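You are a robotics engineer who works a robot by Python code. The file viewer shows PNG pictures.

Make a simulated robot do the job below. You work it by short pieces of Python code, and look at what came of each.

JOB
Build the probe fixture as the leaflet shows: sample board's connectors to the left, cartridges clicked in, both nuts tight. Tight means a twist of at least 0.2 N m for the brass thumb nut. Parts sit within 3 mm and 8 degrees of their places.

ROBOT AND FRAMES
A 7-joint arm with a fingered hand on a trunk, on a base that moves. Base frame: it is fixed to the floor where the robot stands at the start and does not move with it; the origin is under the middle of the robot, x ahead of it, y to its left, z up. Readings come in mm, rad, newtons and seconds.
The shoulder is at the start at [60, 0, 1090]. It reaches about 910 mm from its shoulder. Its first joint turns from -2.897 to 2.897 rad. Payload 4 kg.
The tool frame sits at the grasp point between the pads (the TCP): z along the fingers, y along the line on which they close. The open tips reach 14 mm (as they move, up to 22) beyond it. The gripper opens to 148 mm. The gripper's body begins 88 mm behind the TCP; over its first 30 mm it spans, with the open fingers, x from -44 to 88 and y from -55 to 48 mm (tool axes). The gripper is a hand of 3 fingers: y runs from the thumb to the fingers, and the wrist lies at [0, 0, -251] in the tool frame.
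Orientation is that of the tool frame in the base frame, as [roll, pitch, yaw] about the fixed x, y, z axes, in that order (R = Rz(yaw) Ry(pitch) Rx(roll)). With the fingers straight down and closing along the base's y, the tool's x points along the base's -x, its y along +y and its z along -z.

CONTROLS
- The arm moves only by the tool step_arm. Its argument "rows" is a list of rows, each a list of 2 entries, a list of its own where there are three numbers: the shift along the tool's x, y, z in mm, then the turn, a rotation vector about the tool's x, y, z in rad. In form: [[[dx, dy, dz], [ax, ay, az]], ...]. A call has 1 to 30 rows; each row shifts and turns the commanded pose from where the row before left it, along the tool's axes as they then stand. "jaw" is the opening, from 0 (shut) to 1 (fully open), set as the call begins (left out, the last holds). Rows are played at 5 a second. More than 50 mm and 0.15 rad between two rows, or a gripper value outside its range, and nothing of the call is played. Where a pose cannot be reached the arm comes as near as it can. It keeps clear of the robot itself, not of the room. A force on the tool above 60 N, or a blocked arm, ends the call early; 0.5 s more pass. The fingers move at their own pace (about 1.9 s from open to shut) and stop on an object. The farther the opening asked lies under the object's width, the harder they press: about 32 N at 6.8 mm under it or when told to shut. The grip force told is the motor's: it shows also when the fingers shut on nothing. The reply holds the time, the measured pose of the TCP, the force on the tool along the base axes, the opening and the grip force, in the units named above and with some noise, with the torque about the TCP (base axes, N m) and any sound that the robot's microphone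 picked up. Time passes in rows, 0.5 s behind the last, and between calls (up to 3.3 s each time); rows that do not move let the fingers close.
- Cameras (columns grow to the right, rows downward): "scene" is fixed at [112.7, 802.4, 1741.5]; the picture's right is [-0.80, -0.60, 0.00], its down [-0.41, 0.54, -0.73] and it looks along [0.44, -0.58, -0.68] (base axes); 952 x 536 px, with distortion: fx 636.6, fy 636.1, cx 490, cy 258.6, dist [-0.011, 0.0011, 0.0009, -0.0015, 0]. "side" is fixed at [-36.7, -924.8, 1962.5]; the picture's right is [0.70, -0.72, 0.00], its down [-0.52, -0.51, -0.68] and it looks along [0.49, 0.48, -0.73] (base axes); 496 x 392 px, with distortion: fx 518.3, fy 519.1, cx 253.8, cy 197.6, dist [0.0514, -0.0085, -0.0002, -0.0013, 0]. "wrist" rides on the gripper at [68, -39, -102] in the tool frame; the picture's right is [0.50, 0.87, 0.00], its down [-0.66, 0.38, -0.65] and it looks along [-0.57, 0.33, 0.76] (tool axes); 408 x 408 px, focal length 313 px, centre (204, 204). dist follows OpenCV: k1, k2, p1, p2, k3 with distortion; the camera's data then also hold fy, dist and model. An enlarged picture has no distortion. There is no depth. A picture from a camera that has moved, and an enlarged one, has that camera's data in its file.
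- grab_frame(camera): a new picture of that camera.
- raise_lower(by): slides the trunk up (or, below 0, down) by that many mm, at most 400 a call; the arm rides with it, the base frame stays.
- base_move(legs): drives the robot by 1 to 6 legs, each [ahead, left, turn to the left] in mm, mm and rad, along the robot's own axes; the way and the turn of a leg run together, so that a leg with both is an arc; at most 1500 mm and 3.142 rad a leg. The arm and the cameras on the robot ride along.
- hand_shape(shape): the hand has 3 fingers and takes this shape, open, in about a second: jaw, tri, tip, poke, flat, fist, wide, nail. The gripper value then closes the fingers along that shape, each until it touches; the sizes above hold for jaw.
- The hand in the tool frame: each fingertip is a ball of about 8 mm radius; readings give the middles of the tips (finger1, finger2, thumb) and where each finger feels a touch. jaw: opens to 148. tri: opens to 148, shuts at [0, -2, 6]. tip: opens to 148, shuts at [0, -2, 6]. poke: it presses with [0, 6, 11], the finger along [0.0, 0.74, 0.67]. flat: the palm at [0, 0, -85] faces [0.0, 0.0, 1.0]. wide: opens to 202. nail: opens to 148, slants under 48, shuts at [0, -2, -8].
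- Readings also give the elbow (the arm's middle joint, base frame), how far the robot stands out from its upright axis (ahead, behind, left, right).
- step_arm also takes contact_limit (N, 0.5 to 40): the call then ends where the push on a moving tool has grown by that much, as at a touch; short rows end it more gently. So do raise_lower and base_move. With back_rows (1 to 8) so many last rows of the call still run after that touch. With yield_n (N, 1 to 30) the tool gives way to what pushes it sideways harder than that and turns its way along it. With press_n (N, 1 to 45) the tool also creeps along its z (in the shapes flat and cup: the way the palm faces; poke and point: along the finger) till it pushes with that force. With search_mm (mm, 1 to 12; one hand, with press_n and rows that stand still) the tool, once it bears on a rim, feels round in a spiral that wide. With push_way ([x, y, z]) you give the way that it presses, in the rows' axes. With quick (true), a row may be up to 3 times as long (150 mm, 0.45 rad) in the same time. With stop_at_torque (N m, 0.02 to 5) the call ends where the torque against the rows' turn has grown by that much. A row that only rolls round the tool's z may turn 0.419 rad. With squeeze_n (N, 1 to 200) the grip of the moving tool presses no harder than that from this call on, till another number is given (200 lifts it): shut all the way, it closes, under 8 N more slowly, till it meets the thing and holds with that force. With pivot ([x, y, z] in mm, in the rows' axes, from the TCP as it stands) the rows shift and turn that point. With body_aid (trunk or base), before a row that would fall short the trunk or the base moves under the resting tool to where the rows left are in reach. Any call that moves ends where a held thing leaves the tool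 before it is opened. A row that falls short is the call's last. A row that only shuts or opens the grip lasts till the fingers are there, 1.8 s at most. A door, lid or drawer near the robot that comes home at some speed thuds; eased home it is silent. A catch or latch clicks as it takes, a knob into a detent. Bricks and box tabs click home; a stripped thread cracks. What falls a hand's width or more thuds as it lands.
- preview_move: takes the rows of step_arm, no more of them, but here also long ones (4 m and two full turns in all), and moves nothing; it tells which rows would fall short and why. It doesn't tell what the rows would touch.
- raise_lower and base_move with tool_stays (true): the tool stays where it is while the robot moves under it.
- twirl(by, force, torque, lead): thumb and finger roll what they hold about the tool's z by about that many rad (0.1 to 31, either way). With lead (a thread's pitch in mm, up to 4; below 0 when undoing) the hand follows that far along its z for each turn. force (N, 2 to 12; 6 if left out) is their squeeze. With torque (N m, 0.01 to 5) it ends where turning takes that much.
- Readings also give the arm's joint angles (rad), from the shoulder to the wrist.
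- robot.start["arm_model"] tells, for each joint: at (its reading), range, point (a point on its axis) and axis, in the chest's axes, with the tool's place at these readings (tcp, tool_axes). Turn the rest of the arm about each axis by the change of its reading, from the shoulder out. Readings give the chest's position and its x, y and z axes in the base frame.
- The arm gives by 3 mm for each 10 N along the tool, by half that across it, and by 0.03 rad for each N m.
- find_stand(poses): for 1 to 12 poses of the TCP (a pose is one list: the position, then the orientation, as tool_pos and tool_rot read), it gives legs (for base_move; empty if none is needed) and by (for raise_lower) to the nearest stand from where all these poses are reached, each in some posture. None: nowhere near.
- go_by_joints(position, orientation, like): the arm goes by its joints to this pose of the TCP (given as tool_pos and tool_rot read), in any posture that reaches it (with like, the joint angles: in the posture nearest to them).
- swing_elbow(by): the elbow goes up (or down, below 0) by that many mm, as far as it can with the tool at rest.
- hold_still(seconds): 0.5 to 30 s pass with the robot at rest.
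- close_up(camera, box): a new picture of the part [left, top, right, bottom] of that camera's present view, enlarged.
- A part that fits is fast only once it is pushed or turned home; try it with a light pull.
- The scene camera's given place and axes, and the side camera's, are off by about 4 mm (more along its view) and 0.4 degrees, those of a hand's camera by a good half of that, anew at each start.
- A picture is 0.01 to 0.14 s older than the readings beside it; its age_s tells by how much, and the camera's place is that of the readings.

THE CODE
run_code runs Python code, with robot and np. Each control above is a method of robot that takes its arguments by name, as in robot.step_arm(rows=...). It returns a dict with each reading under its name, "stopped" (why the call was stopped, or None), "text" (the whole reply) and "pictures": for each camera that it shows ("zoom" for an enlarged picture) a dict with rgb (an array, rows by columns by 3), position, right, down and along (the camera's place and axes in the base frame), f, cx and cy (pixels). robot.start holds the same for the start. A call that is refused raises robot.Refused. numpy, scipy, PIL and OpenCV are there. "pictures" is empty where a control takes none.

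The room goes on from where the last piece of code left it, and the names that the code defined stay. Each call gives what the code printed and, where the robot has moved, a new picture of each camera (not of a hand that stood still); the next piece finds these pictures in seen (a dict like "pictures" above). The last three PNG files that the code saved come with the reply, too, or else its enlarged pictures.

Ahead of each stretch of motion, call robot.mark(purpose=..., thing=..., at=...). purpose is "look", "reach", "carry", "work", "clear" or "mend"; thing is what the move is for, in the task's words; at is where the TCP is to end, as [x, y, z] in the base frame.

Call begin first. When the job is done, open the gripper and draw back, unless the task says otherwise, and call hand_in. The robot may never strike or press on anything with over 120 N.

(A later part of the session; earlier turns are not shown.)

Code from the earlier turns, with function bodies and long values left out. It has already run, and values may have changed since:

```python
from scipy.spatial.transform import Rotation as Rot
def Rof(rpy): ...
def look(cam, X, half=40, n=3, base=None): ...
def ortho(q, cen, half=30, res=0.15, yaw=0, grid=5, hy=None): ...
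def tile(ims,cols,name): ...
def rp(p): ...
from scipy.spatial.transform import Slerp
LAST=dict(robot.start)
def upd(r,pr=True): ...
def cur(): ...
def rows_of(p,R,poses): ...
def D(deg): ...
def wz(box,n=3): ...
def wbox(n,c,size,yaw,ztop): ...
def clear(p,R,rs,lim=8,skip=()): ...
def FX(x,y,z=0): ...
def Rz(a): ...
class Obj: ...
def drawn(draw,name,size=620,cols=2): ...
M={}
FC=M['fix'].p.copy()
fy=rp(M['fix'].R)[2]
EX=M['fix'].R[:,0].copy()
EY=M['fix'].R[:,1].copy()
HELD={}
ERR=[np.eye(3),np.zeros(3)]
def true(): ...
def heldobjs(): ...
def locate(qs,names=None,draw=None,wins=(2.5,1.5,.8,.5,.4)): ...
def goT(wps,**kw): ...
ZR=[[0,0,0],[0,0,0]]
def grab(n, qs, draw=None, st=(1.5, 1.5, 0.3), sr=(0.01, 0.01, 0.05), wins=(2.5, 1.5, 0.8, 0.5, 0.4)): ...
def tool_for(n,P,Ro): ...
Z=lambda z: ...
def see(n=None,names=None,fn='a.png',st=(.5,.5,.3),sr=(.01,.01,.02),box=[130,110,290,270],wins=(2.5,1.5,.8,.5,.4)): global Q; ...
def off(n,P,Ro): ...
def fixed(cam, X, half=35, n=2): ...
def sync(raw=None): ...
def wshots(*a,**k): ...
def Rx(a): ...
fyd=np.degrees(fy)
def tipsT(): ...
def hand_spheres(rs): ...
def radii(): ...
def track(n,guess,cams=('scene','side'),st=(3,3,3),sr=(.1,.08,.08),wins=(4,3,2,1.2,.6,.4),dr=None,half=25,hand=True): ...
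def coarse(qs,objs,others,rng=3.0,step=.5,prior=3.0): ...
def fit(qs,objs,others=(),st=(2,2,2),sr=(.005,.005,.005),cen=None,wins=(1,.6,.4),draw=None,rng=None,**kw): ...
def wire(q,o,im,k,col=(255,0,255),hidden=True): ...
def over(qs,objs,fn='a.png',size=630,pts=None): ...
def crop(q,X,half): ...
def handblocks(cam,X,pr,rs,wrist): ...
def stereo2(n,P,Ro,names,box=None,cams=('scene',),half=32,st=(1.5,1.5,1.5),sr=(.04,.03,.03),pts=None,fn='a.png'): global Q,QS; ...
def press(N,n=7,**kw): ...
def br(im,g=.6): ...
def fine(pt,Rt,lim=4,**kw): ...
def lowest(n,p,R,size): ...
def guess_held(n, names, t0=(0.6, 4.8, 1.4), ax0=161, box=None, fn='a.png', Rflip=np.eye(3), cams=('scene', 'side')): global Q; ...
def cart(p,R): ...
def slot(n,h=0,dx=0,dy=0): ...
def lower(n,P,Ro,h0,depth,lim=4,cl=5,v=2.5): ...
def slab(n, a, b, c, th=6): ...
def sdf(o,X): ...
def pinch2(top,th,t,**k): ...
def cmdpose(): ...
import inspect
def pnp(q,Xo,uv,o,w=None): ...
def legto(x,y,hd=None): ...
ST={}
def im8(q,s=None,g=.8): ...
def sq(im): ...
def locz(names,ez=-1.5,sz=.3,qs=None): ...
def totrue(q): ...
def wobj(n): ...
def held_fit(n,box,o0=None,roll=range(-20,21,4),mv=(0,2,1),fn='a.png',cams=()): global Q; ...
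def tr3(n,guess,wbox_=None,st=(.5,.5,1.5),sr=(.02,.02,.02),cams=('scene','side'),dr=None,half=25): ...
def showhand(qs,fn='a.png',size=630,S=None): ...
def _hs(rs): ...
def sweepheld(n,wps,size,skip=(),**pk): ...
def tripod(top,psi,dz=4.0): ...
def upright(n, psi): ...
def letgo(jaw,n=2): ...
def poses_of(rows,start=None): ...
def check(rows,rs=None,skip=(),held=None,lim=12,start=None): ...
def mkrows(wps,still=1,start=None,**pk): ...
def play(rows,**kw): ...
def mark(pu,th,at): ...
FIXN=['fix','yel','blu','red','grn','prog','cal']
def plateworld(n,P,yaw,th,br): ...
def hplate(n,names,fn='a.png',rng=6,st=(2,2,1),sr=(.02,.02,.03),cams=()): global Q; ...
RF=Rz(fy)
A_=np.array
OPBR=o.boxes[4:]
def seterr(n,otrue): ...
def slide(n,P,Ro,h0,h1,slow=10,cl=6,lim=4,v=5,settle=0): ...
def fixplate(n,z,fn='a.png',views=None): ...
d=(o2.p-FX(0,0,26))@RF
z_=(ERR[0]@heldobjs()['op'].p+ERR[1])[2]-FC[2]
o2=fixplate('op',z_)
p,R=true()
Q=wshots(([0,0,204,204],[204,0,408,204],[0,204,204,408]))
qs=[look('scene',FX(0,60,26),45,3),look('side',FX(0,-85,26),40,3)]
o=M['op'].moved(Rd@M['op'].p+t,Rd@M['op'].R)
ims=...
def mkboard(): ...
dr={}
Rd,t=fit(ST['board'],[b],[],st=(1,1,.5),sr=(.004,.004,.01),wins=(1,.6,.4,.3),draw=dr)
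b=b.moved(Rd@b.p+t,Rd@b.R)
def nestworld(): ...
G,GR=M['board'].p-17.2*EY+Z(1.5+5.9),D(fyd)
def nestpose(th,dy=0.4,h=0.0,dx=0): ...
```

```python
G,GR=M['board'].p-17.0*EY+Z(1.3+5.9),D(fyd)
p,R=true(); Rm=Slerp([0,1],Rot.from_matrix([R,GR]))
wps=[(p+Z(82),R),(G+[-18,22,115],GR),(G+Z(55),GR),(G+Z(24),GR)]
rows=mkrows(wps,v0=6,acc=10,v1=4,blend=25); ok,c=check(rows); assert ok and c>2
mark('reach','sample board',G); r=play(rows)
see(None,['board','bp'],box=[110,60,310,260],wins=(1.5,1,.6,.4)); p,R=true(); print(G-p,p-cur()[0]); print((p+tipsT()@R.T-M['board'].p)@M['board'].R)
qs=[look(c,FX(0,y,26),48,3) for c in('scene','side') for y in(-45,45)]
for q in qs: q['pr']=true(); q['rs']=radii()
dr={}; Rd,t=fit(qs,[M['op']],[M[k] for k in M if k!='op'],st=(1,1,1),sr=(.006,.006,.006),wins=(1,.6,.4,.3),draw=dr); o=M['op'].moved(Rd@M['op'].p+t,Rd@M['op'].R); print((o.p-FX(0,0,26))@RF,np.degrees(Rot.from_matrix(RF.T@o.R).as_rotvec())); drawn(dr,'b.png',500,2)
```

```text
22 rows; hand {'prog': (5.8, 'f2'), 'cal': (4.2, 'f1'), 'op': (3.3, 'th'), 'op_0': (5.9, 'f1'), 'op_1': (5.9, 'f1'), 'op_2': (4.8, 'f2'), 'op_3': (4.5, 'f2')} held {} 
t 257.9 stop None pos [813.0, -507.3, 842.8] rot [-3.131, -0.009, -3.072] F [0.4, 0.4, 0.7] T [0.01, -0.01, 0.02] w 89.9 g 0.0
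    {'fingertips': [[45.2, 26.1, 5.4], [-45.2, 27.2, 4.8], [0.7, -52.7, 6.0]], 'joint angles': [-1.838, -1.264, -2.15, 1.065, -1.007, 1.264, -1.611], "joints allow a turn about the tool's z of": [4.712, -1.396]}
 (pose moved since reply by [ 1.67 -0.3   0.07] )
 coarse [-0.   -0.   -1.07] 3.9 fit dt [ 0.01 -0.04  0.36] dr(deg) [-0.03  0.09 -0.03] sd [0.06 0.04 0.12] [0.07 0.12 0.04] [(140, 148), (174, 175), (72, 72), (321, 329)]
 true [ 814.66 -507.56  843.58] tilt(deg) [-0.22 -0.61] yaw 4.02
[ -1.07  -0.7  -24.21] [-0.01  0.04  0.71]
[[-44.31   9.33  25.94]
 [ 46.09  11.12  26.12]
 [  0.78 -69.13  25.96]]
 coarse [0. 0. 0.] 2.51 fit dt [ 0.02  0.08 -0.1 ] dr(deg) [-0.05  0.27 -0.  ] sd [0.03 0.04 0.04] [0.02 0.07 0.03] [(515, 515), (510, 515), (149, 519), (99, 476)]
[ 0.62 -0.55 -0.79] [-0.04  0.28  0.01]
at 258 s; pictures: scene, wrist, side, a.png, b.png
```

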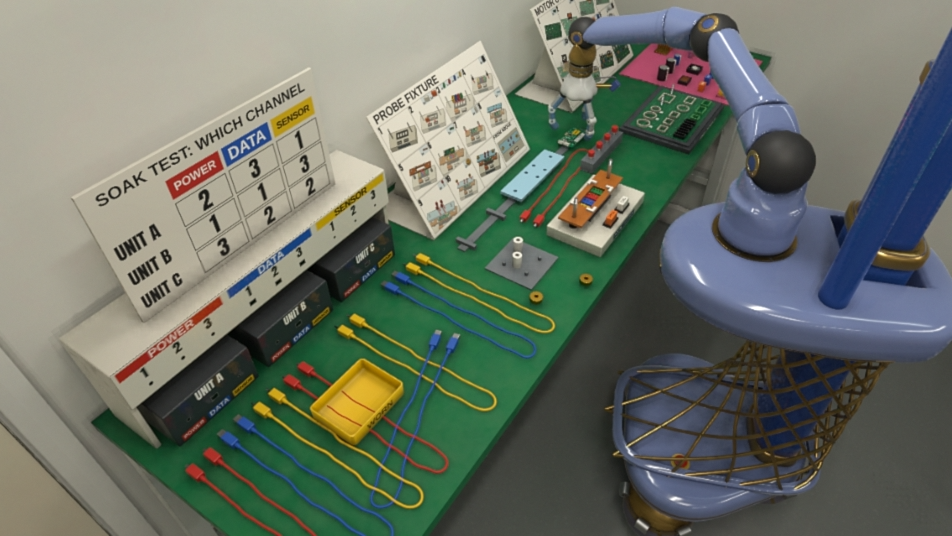

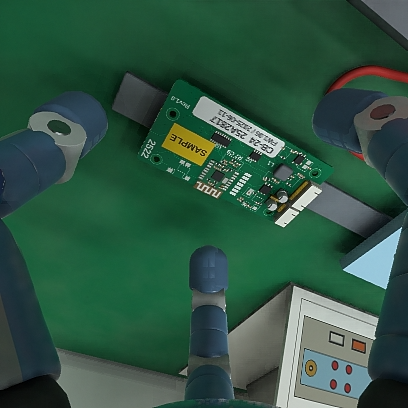

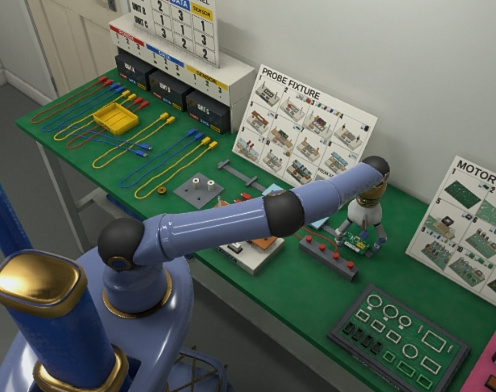

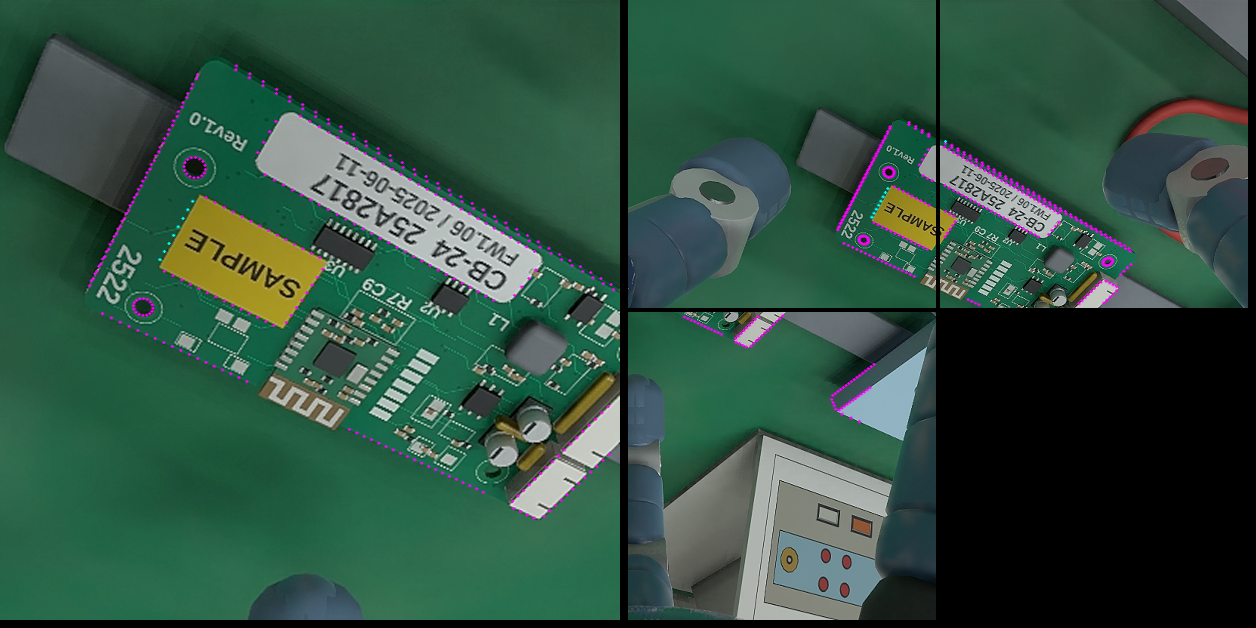

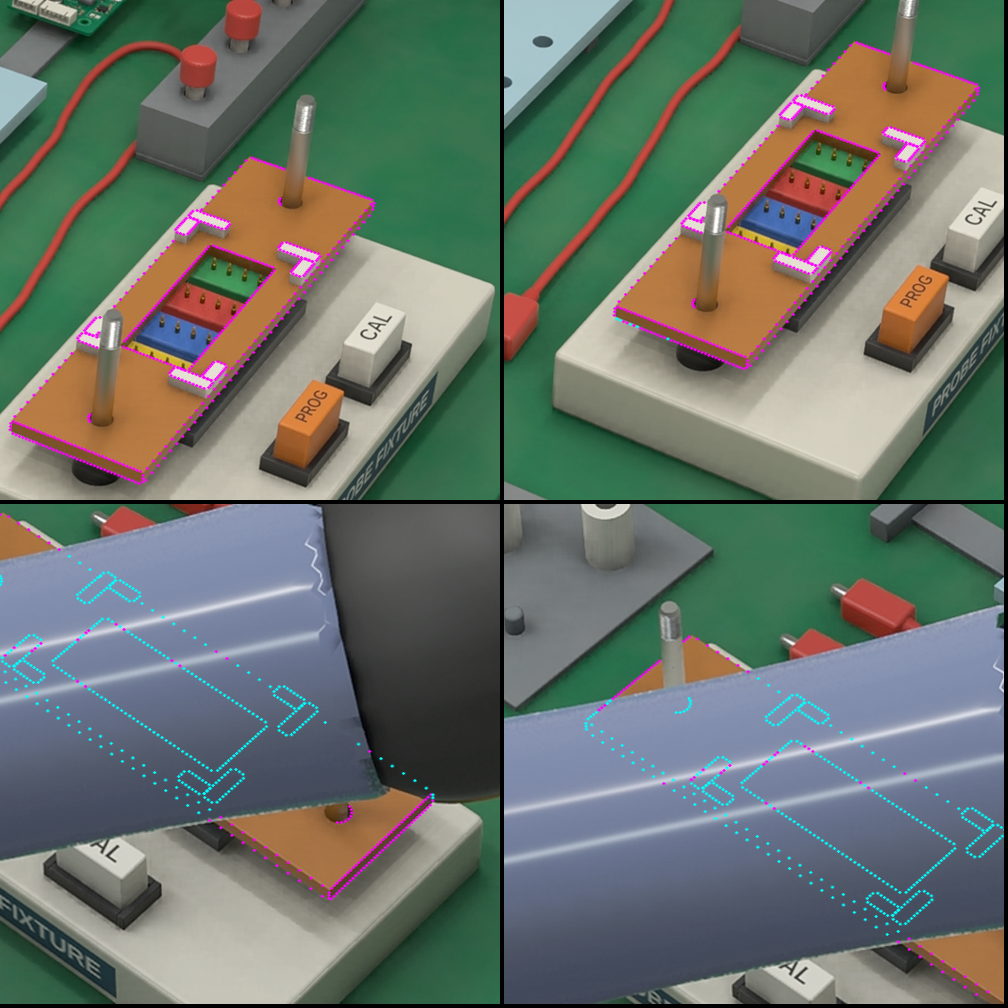

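```python
M['op']=M['op'].moved(o.p,Rz(rp(o.R)[2])); nestworld()
G,GR=M['board'].p-17.8*EY+Z(1.0+5.7),D(fyd)
r=goT([(G+Z(15),GR),(G,GR)],jaw=0.42,vmax=5,v0=4,v1=2,acc=2,blend=4,still=0,contact_limit=4)
see(None,['board','bp'],box=[110,60,310,260],wins=(1,.6,.4)); p,R=true(); print(G-p); print((p+tipsT()@R.T-M['board'].p)@M['board'].R)
```

```text
t 259.5 stop None pos [812.3, -510.1, 820.3] rot [3.14, -0.006, -3.082] F [-0.3, -0.3, 0.3] T [0.01, 0.04, 0.04] w 62.0 g 0.0
    {'fingertips': [[33.9, 18.6, 6.6], [-34.3, 19.9, 5.3], [-0.2, -39.8, 5.3]], 'joint angles': [-1.84, -1.295, -2.182, 1.056, -0.997, 1.22, -1.62], "joints allow a turn about the tool's z of": [4.712, -1.396]}
 (pose moved since reply by [ 1.29 -1.05 -1.12] )
 coarse [-0.   -0.54 -0.54] 3.96 fit dt [ 0.12 -0.09 -0.17] dr(deg) [ 0.04  0.2  -0.14] sd [0.06 0.03 0.12] [0.1  0.11 0.06] [(123, 131), (130, 130), (10, 10), (77, 77), (292, 299)]
 true [ 813.47 -510.53  819.89] tilt(deg) [-0.02  0.14] yaw 3.5
[ 0.16  1.47 -1.01]
[[-34.13  -0.59   1.17]
 [ 34.07   0.6    2.46]
 [ -0.12 -59.05   2.31]]
at 260 s; pictures: scene, wrist, side, a.png
```

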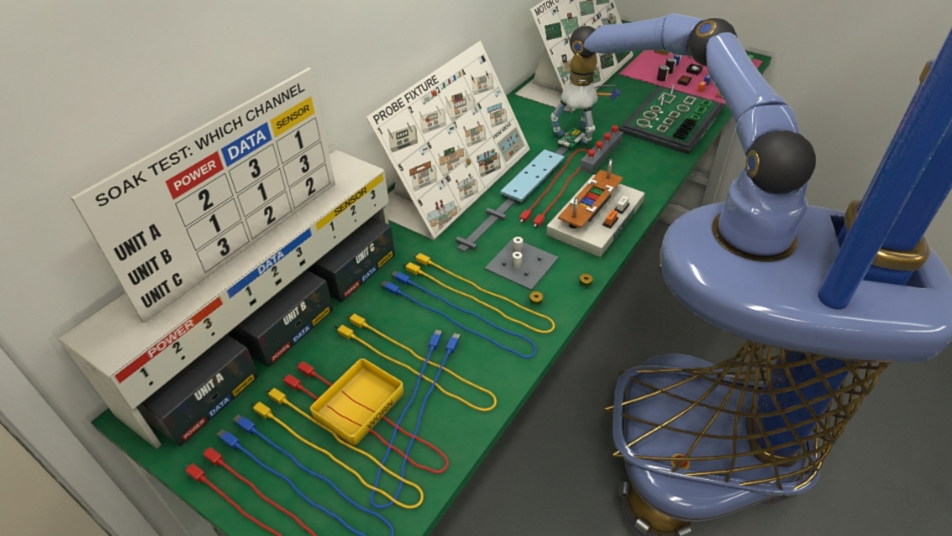

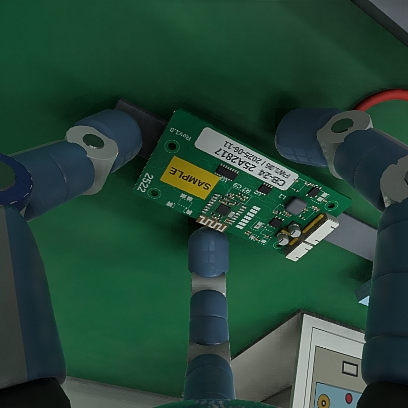

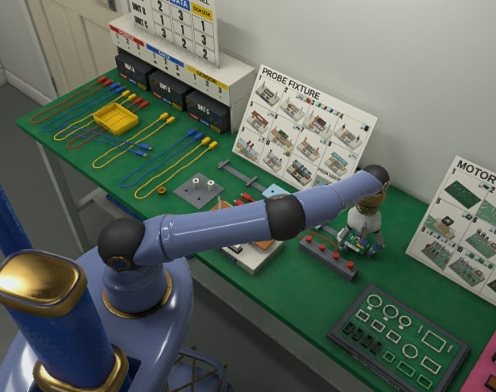

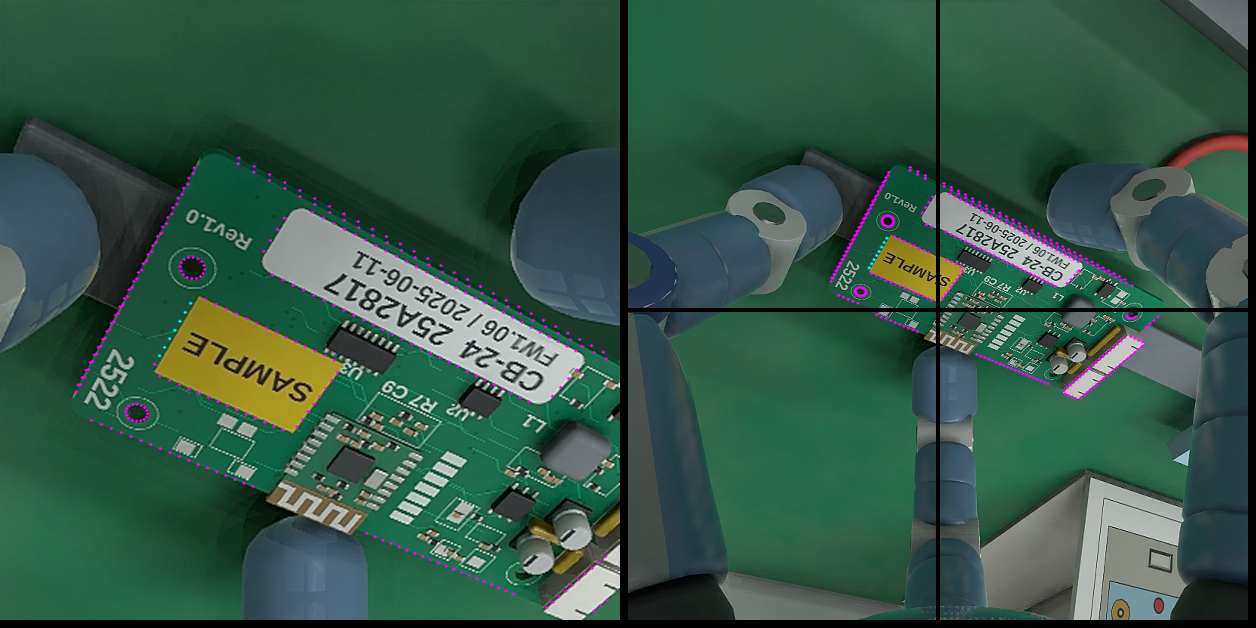

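```python
r=upd(robot.step_arm(rows=rows_of(p,R,[(G-Z(.3),GR)])+[ZR]*4,jaw=0.1,squeeze_n=5))
BB=[110,70,350,310]
def hboard(names,fn='a.png',rng=4,cams=(),st=(1.5,1.5,1),sr=(.03,.03,.03)):
    global Q
    n='board'; Q=wshots(([0,0,204,204],[204,0,408,204],[0,204,204,408],[204,204,408,408],[120,90,250,220],[220,140,350,270]))
    if names: locate(Q[:4],names,wins=(1,.6,.4))
    pc,Rc_=cur(); o=heldobjs()[n] if n in HELD else M[n].moved(ERR[0].T@(M[n].p-ERR[1]),ERR[0].T@M[n].R)
    d,s=coarse(Q[4:],[o],[],rng,rng/7,4); HELD[n]=(Rc_.T@(o.p+d-pc),Rc_.T@o.R); o=heldobjs()[n]
    qs=Q[4:]+[fixed(c,ERR[0]@o.p+ERR[1],42,3) for c in cams]; dr={}
    grab(n,qs,None,st=st,sr=sr,wins=(1.5,1,.6,.4)); grab(n,qs,dr,st=(.5,.5,.5),sr=sr,wins=(.6,.4,.3)); drawn(dr,fn,500,2)
    t,Rr=HELD[n]; print(' tips in part frame',((tipsT()-t)@Rr).round(1).tolist())
hboard(None)
```

```text
t 260.8 stop stopped in row 5: the held thing left the tool; the commanded pose is now the measured one pos [813.5, -509.0, 818.2] rot [3.139, -0.006, -3.081] F [0.0, 0.0, 0.5] T [0.02, -0.03, -0.01] w 34.6 g 4.9
    {'mean force': [-0.05, -0.35, 1.34], 'fingertips': [[16.7, 9.1, 4.0], [-16.6, 9.0, 2.8], [0.2, -22.2, 3.6]], 'joint angles': [-1.841, -1.297, -2.182, 1.059, -0.998, 1.218, -1.616], "joints allow a turn about the tool's z of": [4.712, -1.396], 'stopped in row 5': 'the held thing left the tool; the commanded pose is now the measured one'}
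 (pose moved since reply by [ 0.03 -1.22  0.08] )
 coarse [-0. -0. -0.] 1.35 fit dt [ 1.04  0.29 -1.38] dr(deg) [2.5  1.02 1.8 ] sd [0.18 0.17 0.29] [0.24 0.3  0.15] [(50, 107), (48, 66)]
 held board [-4.42 22.36 11.06] [-177.47   -0.87  178.19] world [ 816.42 -486.99  807.94] [2.56 0.83 5.42]
 coarse [-0.18 -0.18  0.18] 1.48 fit dt [ 0.23  0.18 -0.21] dr(deg) [0.11 0.05 0.02] sd [0.15 0.15 0.25] [0.22 0.29 0.14] [(44, 105), (50, 67)]
 held board [-4.47 22.36 11.08] [-177.35   -0.91  178.17] world [ 816.47 -486.99  807.92] [2.68 0.87 5.44]
 tips in part frame [[-21.7, -12.3, 7.3], [11.6, -13.3, 9.1], [-6.2, -44.0, 9.4]]
at 261 s; pictures: scene, wrist, side, a.png
```

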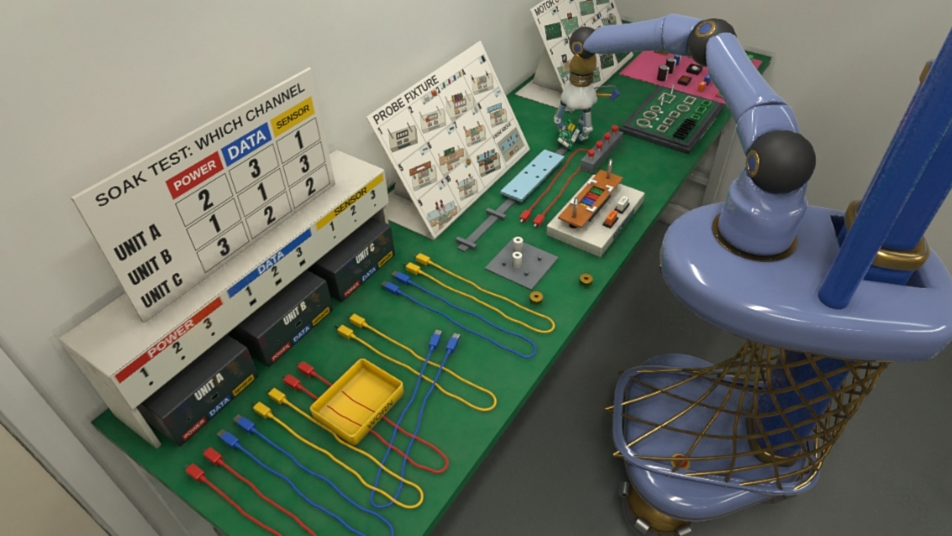

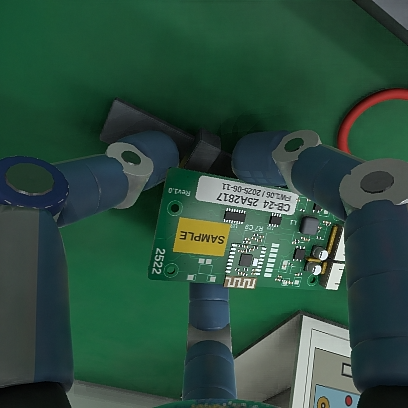

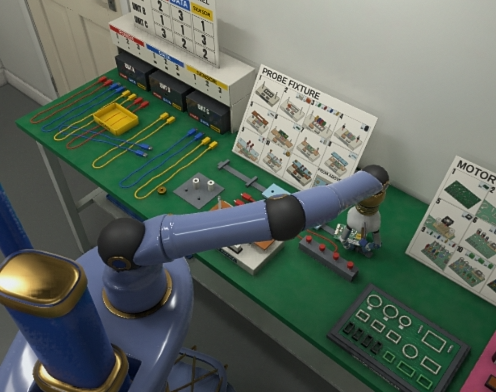

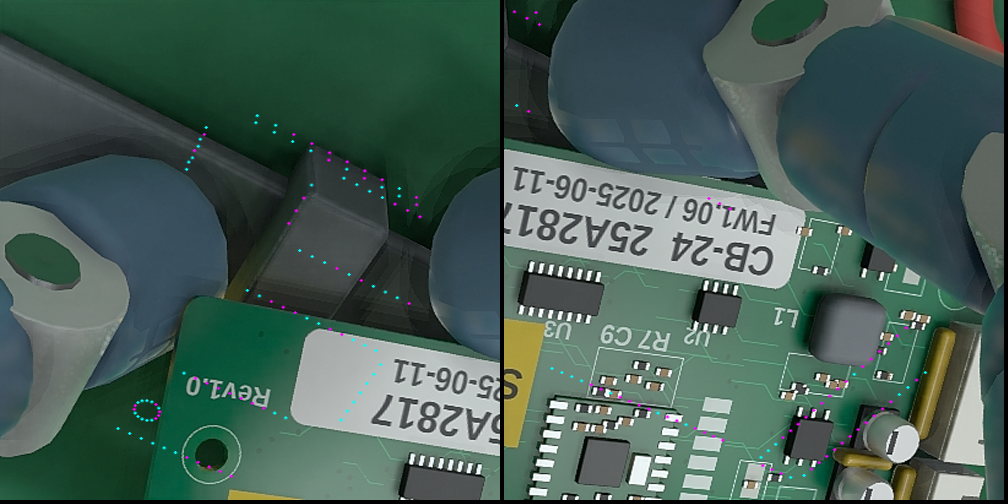

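```python
HELD.pop('board',None)
p,R=true(); BQ=[look(c,p+[0,12,2],55,3) for c in('scene','side')]; WQ=totrue(wz([100,100,380,380],3))
tile([sq(im8(q,630)) for q in BQ]+[im8(WQ,630)],2,'a.png'); print(LAST['fingertips'],LAST['grip_force'])
```

```text
[[16.7, 9.1, 4.0], [-16.6, 9.0, 2.8], [0.2, -22.2, 3.6]] 4.9
at 261 s; pictures: a.png
```

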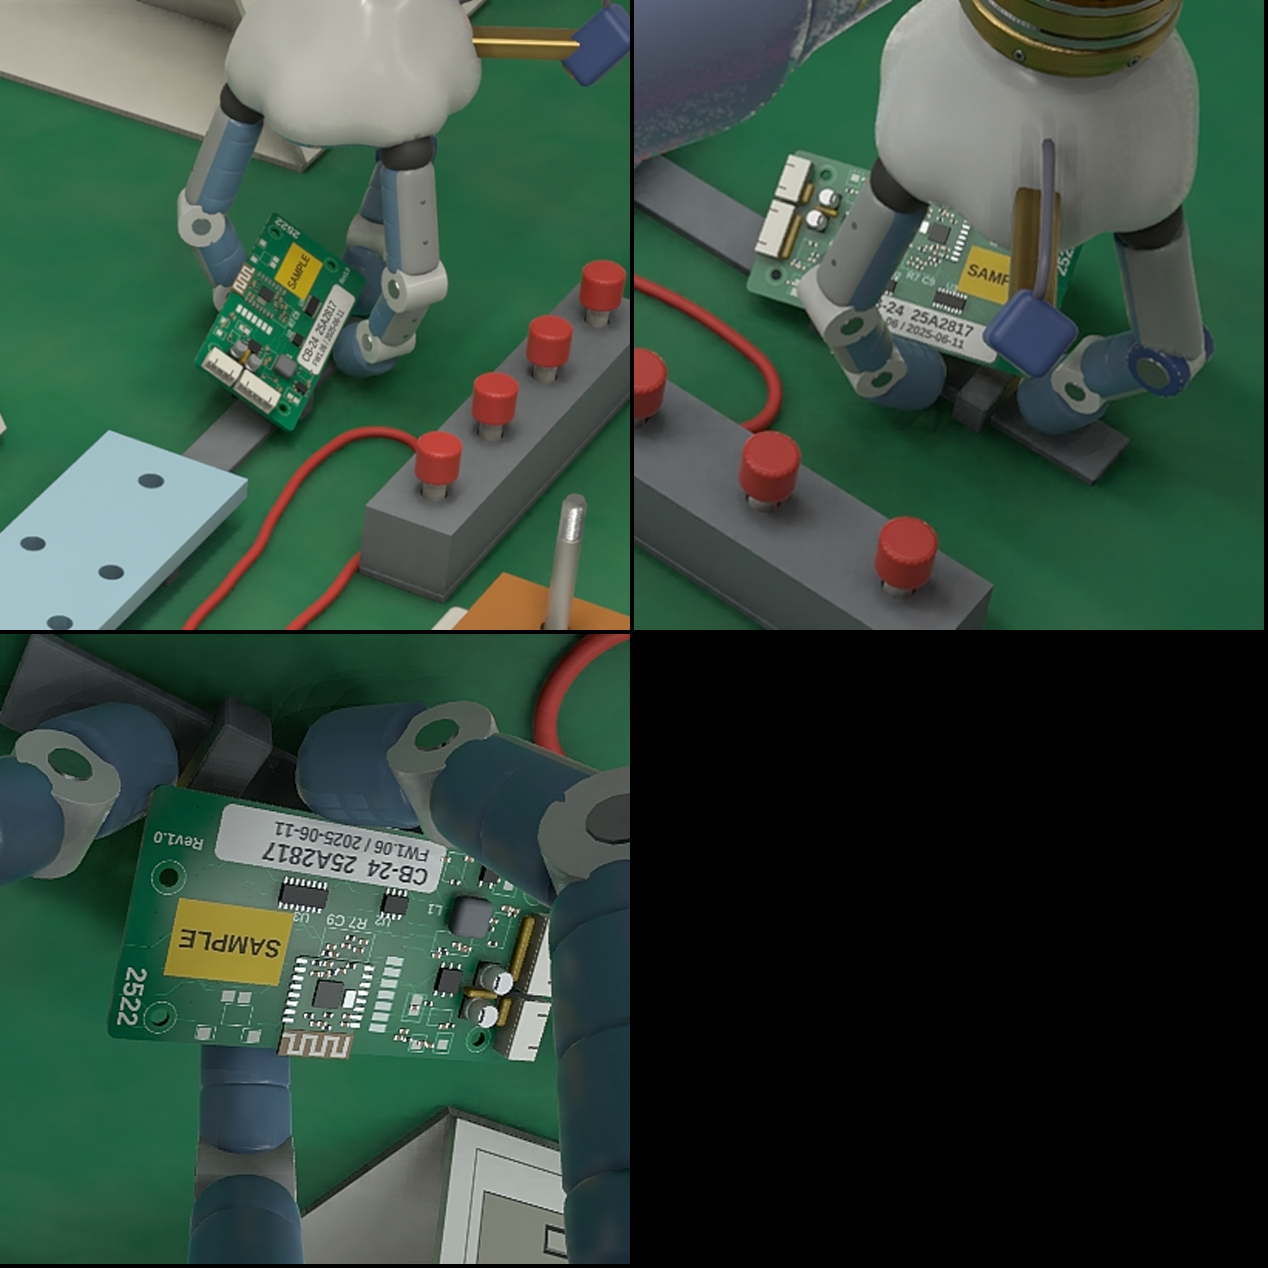

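```python
k=WQ['rgb'].shape[0]/630
Xo=[[-7.2,-39.5,0],[18,-36.1,0],[17.8,33.5,0],[-4,-37.2,0],[-4,-15,0],[10.35,-15,0],[10.35,-37.2,0]]
uv=np.array([(169,243),(160,383),(478,404),(179,264),(294,281),(279,352),(164,340)])*k
B0=M['board']; o=pnp(WQ,Xo,uv,B0.moved(B0.p+[0,15,8],B0.R))
qs=[WQ]+BQ
for q in qs: q['pr']=true(); q['rs']=radii()
dr={}; Rd,t=fit(qs,[o],[],st=(1,1,1),sr=(.03,.03,.03),wins=(1.5,1,.6,.4,.3),draw=dr); o=o.moved(Rd@o.p+t,Rd@o.R)
print((o.p-B0.p)@RF,np.degrees(rp(RF.T@o.R)))
Cn=A_([[a*22.5,b*45,-1.6] for a in(-1,1) for b in(-1,1)]); print('corners',((o.p+Cn@o.R.T-B0.p)@RF).round(1))
p,R=true(); print('tips',((p+tipsT()@R.T-B0.p)@RF).round(1),'in board',((p+tipsT()@R.T-o.p)@o.R).round(1))
over([WQ]+[crop(q,o.p,60) for q in BQ],[o,wobj('supb1'),wobj('supb-1')],'a.png')
```

```text
pnp res [[0.4, 0.7], [0.6, -0.5], [0.1, 0.3], [-0.1, -0.3], [0.4, -1.3], [-0.9, 0.1], [-0.6, 0.9]]
 coarse [ 0.   -0.36  0.  ] 3.76 fit dt [-0.11  0.2   0.17] dr(deg) [ 0.29 -1.2  -0.17] sd [0.04 0.04 0.05] [0.09 0.22 0.08] [(241, 244), (341, 348), (130, 134)]
[ 5.27 10.97 14.45] [-11.22 -31.44  15.94]
corners [[ -4.6 -38.1   8.8]
 [-20.1  49.3  -6.1]
 [ 32.3 -27.5  32.3]
 [ 16.9  59.9  17.4]]
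tips [[-17.   -9.2   2.8]
 [ 16.3  -9.3   4. ]
 [ -0.4 -40.5   3.2]] in board [[-29.  -13.9   1.4]
 [ -1.1 -19.9 -15.7]
 [-22.6 -47.2  -8.7]]
at 261 s; pictures: a.png
```

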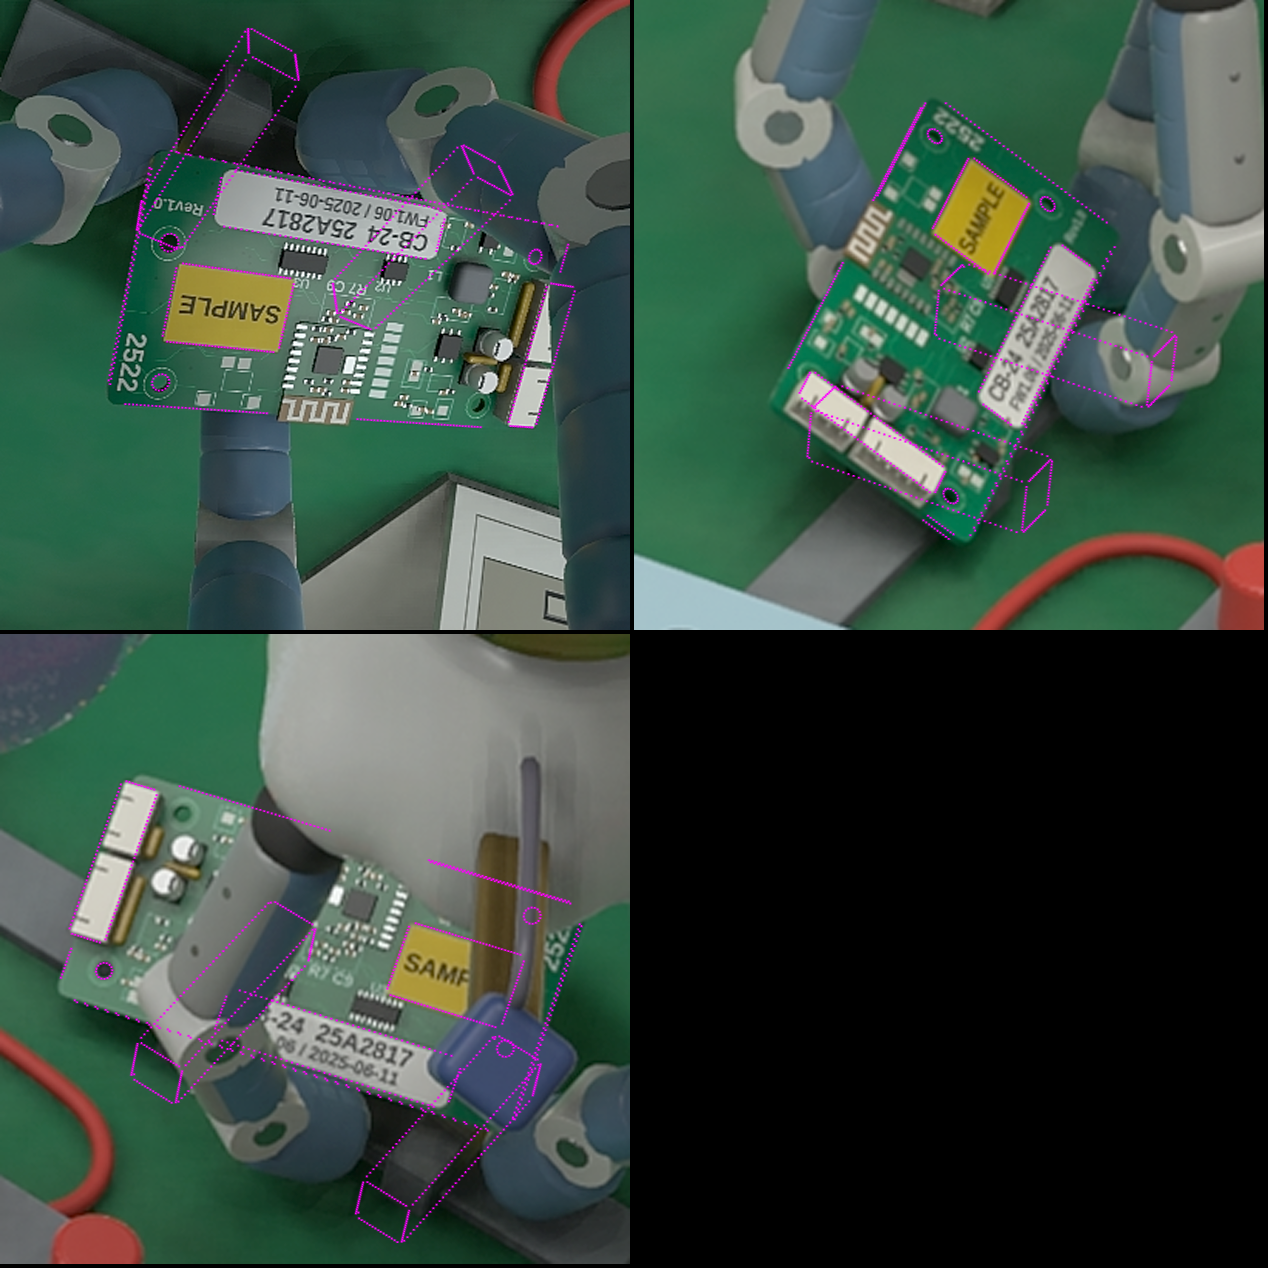

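```python
def bpose(o,wb=[100,90,380,370],cams=('scene','side'),rng=8,fn='a.png',rolls=(0,),show_=True):
    sync(); qs=[totrue(wz(wb,3))]+[look(c,o.p,50,3) for c in cams]
    for q in qs: q['pr']=true(); q['rs']=radii()
    best=[]
    for Rr in rolls:
        o1=o.moved(o.p,o.R@Rof(np.radians(Rr))) if np.ndim(Rr) else o
        d,s=coarse(qs,[o1],[],rng,rng/6,rng*2); best.append((s,o1.moved(o1.p+d,o1.R)))
    best.sort(key=lambda a:-a[0]); o=best[0][1]
    for k in range(2):
        Rd,t=fit(qs,[o],[],st=(1,1,1),sr=(.04,.04,.04),wins=(1.5,1,.6,.4,.3)); o=o.moved(Rd@o.p+t,Rd@o.R)
    print(' board',((o.p-B0.p)@RF).round(2),np.degrees(rp(RF.T@o.R)).round(2))
    p,R=true(); print(' tips in board',((p+tipsT()@R.T-o.p)@o.R).round(1).tolist())
    global BQS; BQS=qs
    if show_: over([qs[0]]+[crop(q,o.p,60) for q in qs[1:]],[o],fn,500)
    return o
ob=o; p,R=true(); mark('mend','sample board',p+10*EX-4*EY+Z(1.5))
r=upd(robot.step_arm(rows=rows_of(p,R,[(p+4*EX-1.2*EY+Z(.8),R),(p+6*EX-2*EY+Z(1.2),R)]),jaw=0.245))
sync(); p,R=true(); BQ=[look(c,p+[0,12,2],55,3) for c in('scene','side')]; WQ=totrue(wz([100,100,380,380],3))
tile([sq(im8(q,630)) for q in BQ]+[im8(WQ,630)],2,'a.png')
```

```text
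t 261.7 stop None pos [820.2, -510.7, 820.5] rot [3.139, -0.006, -3.081] F [-0.4, 0.7, -0.5] T [0.0, -0.01, -0.03] w 35.7 g 0.1
    {'fingertips': [[21.6, 13.0, 5.6], [-21.7, 12.8, 6.1], [0.0, -25.9, 6.3]], 'joint angles': [-1.861, -1.312, -2.18, 1.007, -0.997, 1.239, -1.635], "joints allow a turn about the tool's z of": [4.712, -1.396]}
 (pose moved since reply by [-0.31 -0.33 -1.02] )
at 262 s; pictures: scene, wrist, side, a.png
```

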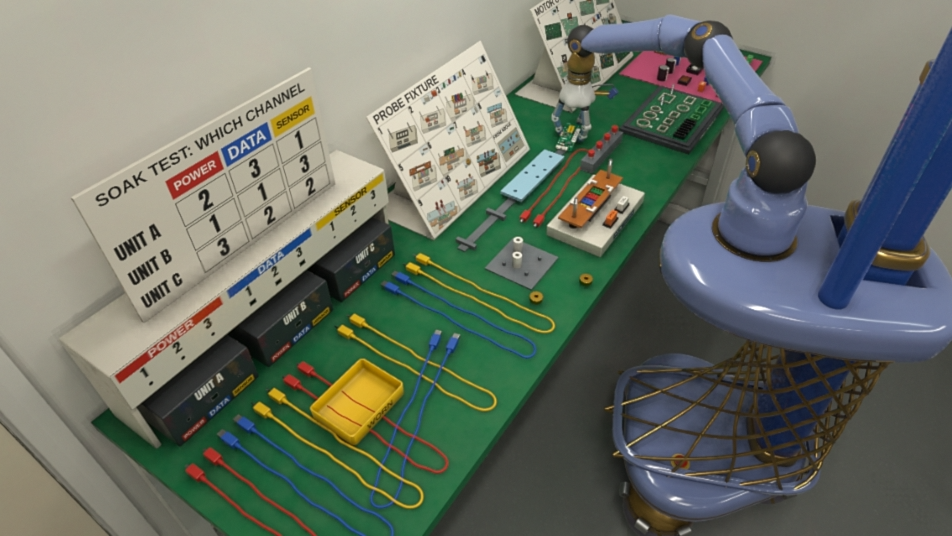

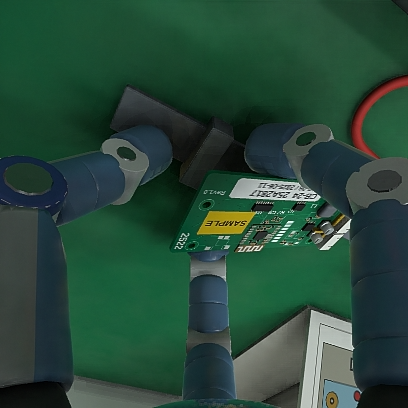

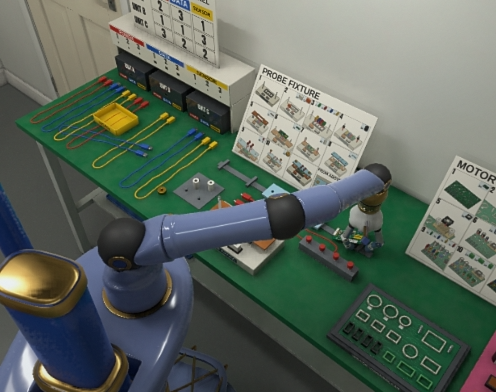

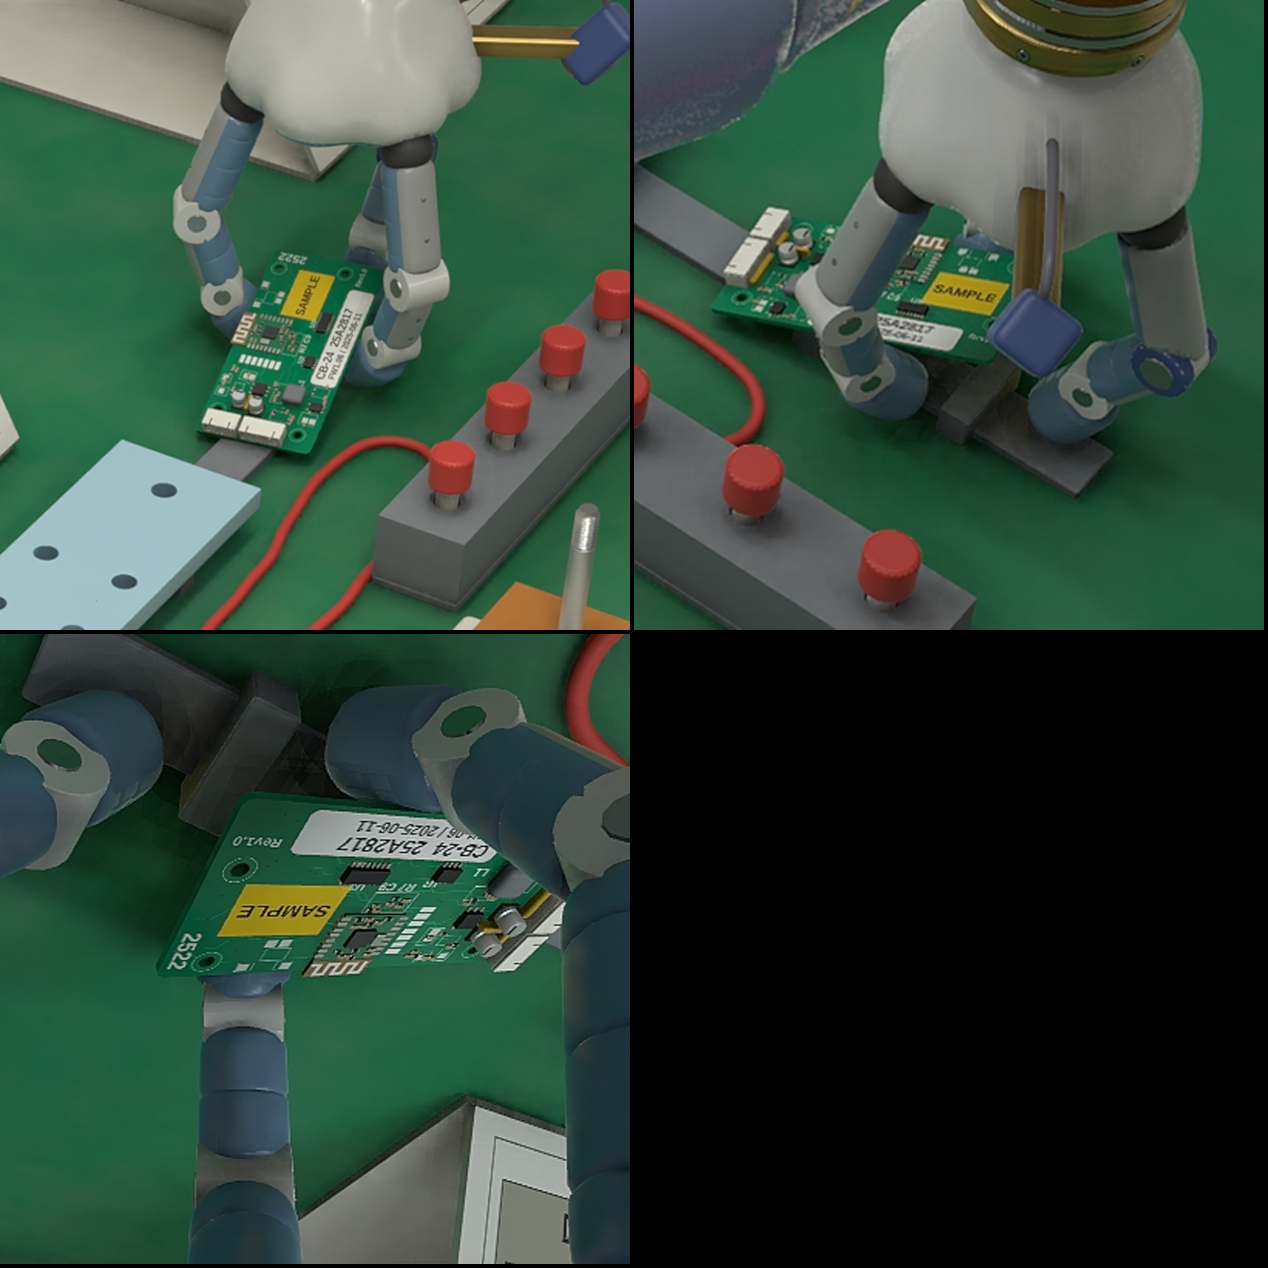

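```python
k=WQ['rgb'].shape[0]/630
Xo=[[-7.2,-39.5,0],[18,-36.1,0],[-4,-37.2,0],[-4,-15,0],[10.35,-15,0],[10.35,-37.2,0]]
uv=np.array([(241,235),(206,327),(241,252),(349,252),(326,299),(217,301)])*k
o=pnp(WQ,Xo,uv,ob.moved(ob.p,B0.R@Rz(.25)))
ob=bpose(o,rng=4)
print('corners',((ob.p+Cn@ob.R.T-B0.p)@RF).round(1)); print('tips',((p+tipsT()@R.T-B0.p)@RF).round(1))
for s in(-1,1): wbox(f'supb{s}',B0.p+s*25*EY,[30,8,11],fy,810.6)
over([BQS[0]]+[crop(q,B0.p,60) for q in BQS[1:]],[wobj('supb1'),wobj('supb-1')],'b.png',500)
```

```text
pnp res [[-2.3, 1.0], [2.0, -0.3], [1.5, -1.5], [2.6, -0.3], [-3.6, 0.6], [-0.3, 0.6]]
 coarse [ 0.   -0.36  0.36] 2.96 fit dt [ 0.78 -0.61 -0.14] dr(deg) [-1.61 -1.62 -1.92] sd [0.05 0.04 0.05] [0.08 0.12 0.08] [(242, 246), (312, 328), (140, 185)]
 coarse [ 0.36 -0.36  0.  ] 3.69 fit dt [-0.33  0.33 -0.01] dr(deg) [-0.04 -0.05 -0.04] sd [0.05 0.04 0.05] [0.07 0.12 0.08] [(252, 255), (306, 325), (135, 179)]
 board [ 3.62 15.49  8.32] [-20.09   2.19   8.33]
 tips in board [[-21.9, -15.5, -12.8], [20.9, -22.0, -14.0], [-6.2, -54.6, -27.3]]
corners [[-11.9 -30.   23.1]
 [-25.3  53.4  -7.8]
 [ 32.6 -23.5  21.4]
 [ 19.2  59.9  -9.5]]
tips [[-15.6  -6.5   2.5]
 [ 27.7  -6.7   1.9]
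 [  6.  -45.4   1.7]]
at 262 s; pictures: a.png, b.png
```

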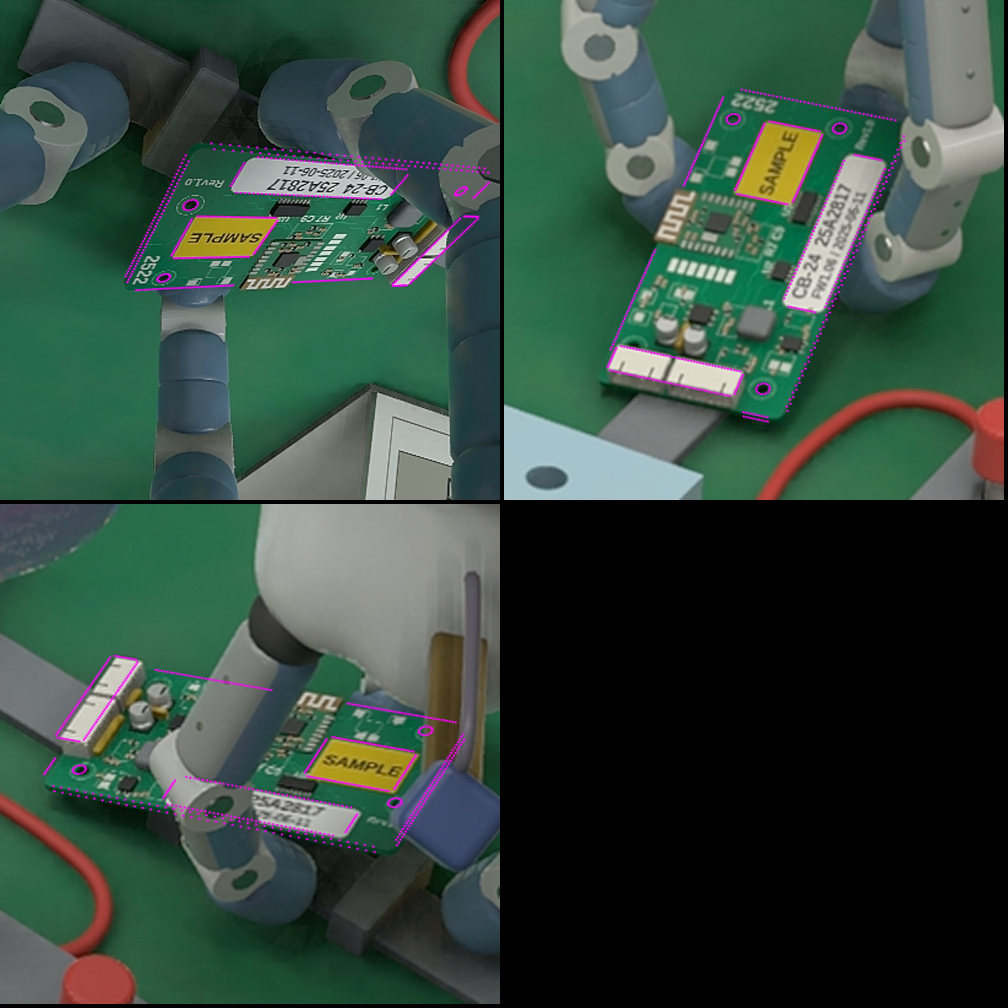

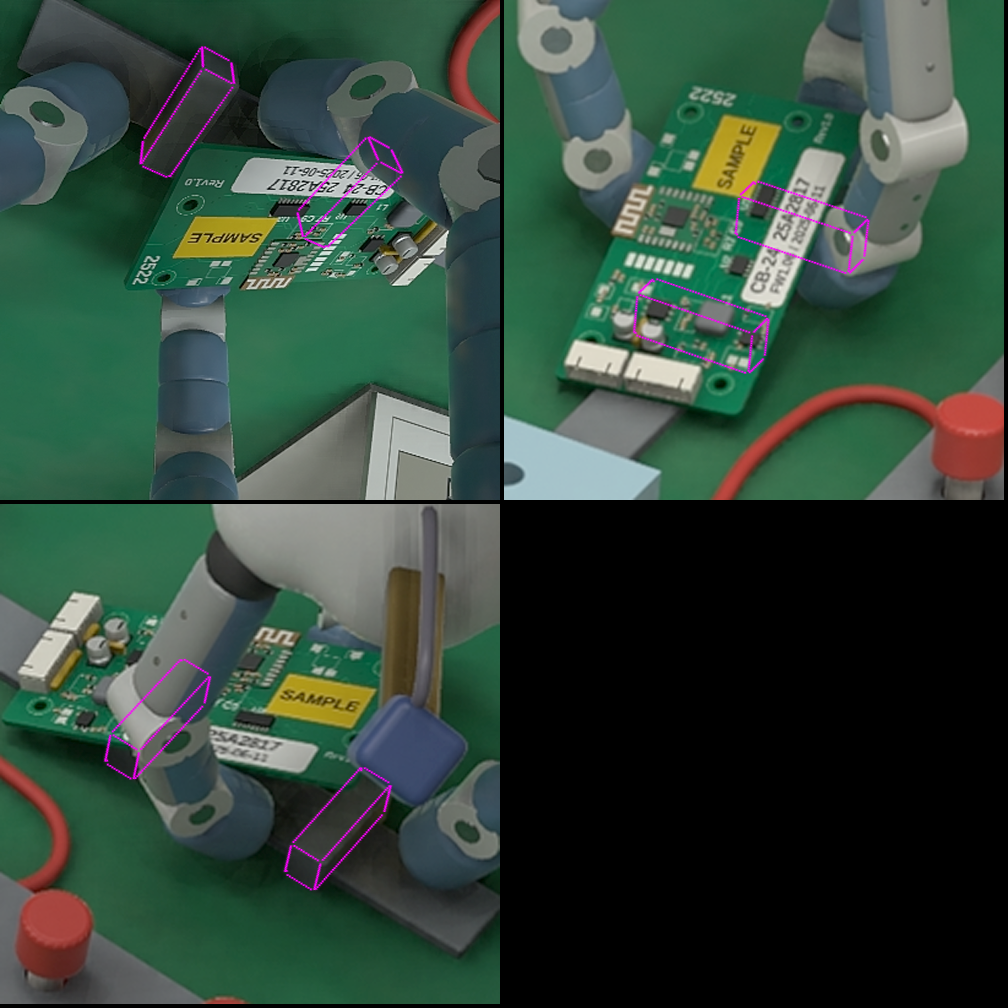

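```python
p,R=true()
r=upd(robot.step_arm(rows=rows_of(p,R,[(p+.4*EX-2.5*EY,R),(p+.8*EX-5*EY,R)])+[ZR],jaw=0.43))
ob=bpose(B0.moved(B0.p+4*EX+12*EY,B0.R@Rz(np.radians(8))),rng=8,rolls=[(0,0,a) for a in(-6,-3,0,3,6)])
```

```text
t 262.6 stop None pos [819.9, -515.8, 819.7] rot [3.14, -0.005, -3.082] F [0.7, -0.5, 0.2] T [-0.01, -0.01, 0.0] w 62.6 g 0.1
    {'fingertips': [[33.9, 20.1, 5.7], [-35.2, 19.8, 5.9], [-0.2, -39.7, 6.8]], 'joint angles': [-1.862, -1.319, -2.18, 0.988, -0.997, 1.243, -1.651], "joints allow a turn about the tool's z of": [4.712, -1.396]}
 (pose moved since reply by [ 0.5  -0.11 -0.31] )
 coarse [ 0.   -0.36  0.36] 3.57 fit dt [-0.64  0.8   0.52] dr(deg) [-0.18 -0.25  0.33] sd [0.05 0.04 0.05] [0.08 0.14 0.08] [(277, 290), (304, 349), (146, 205)]
 coarse [ 0.36 -0.36 -0.36] 3.66 fit dt [-0.36  0.35  0.36] dr(deg) [-0.   -0.02  0.  ] sd [0.05 0.04 0.05] [0.08 0.15 0.08] [(273, 285), (305, 349), (146, 205)]
 board [ 3.47 13.81  0.87] [-0.24 -0.23  8.34]
 tips in board [[-33.4, -13.4, 1.5], [34.9, -23.7, 0.9], [-8.3, -77.5, -0.0]]
at 263 s; pictures: scene, wrist, side, a.png
```

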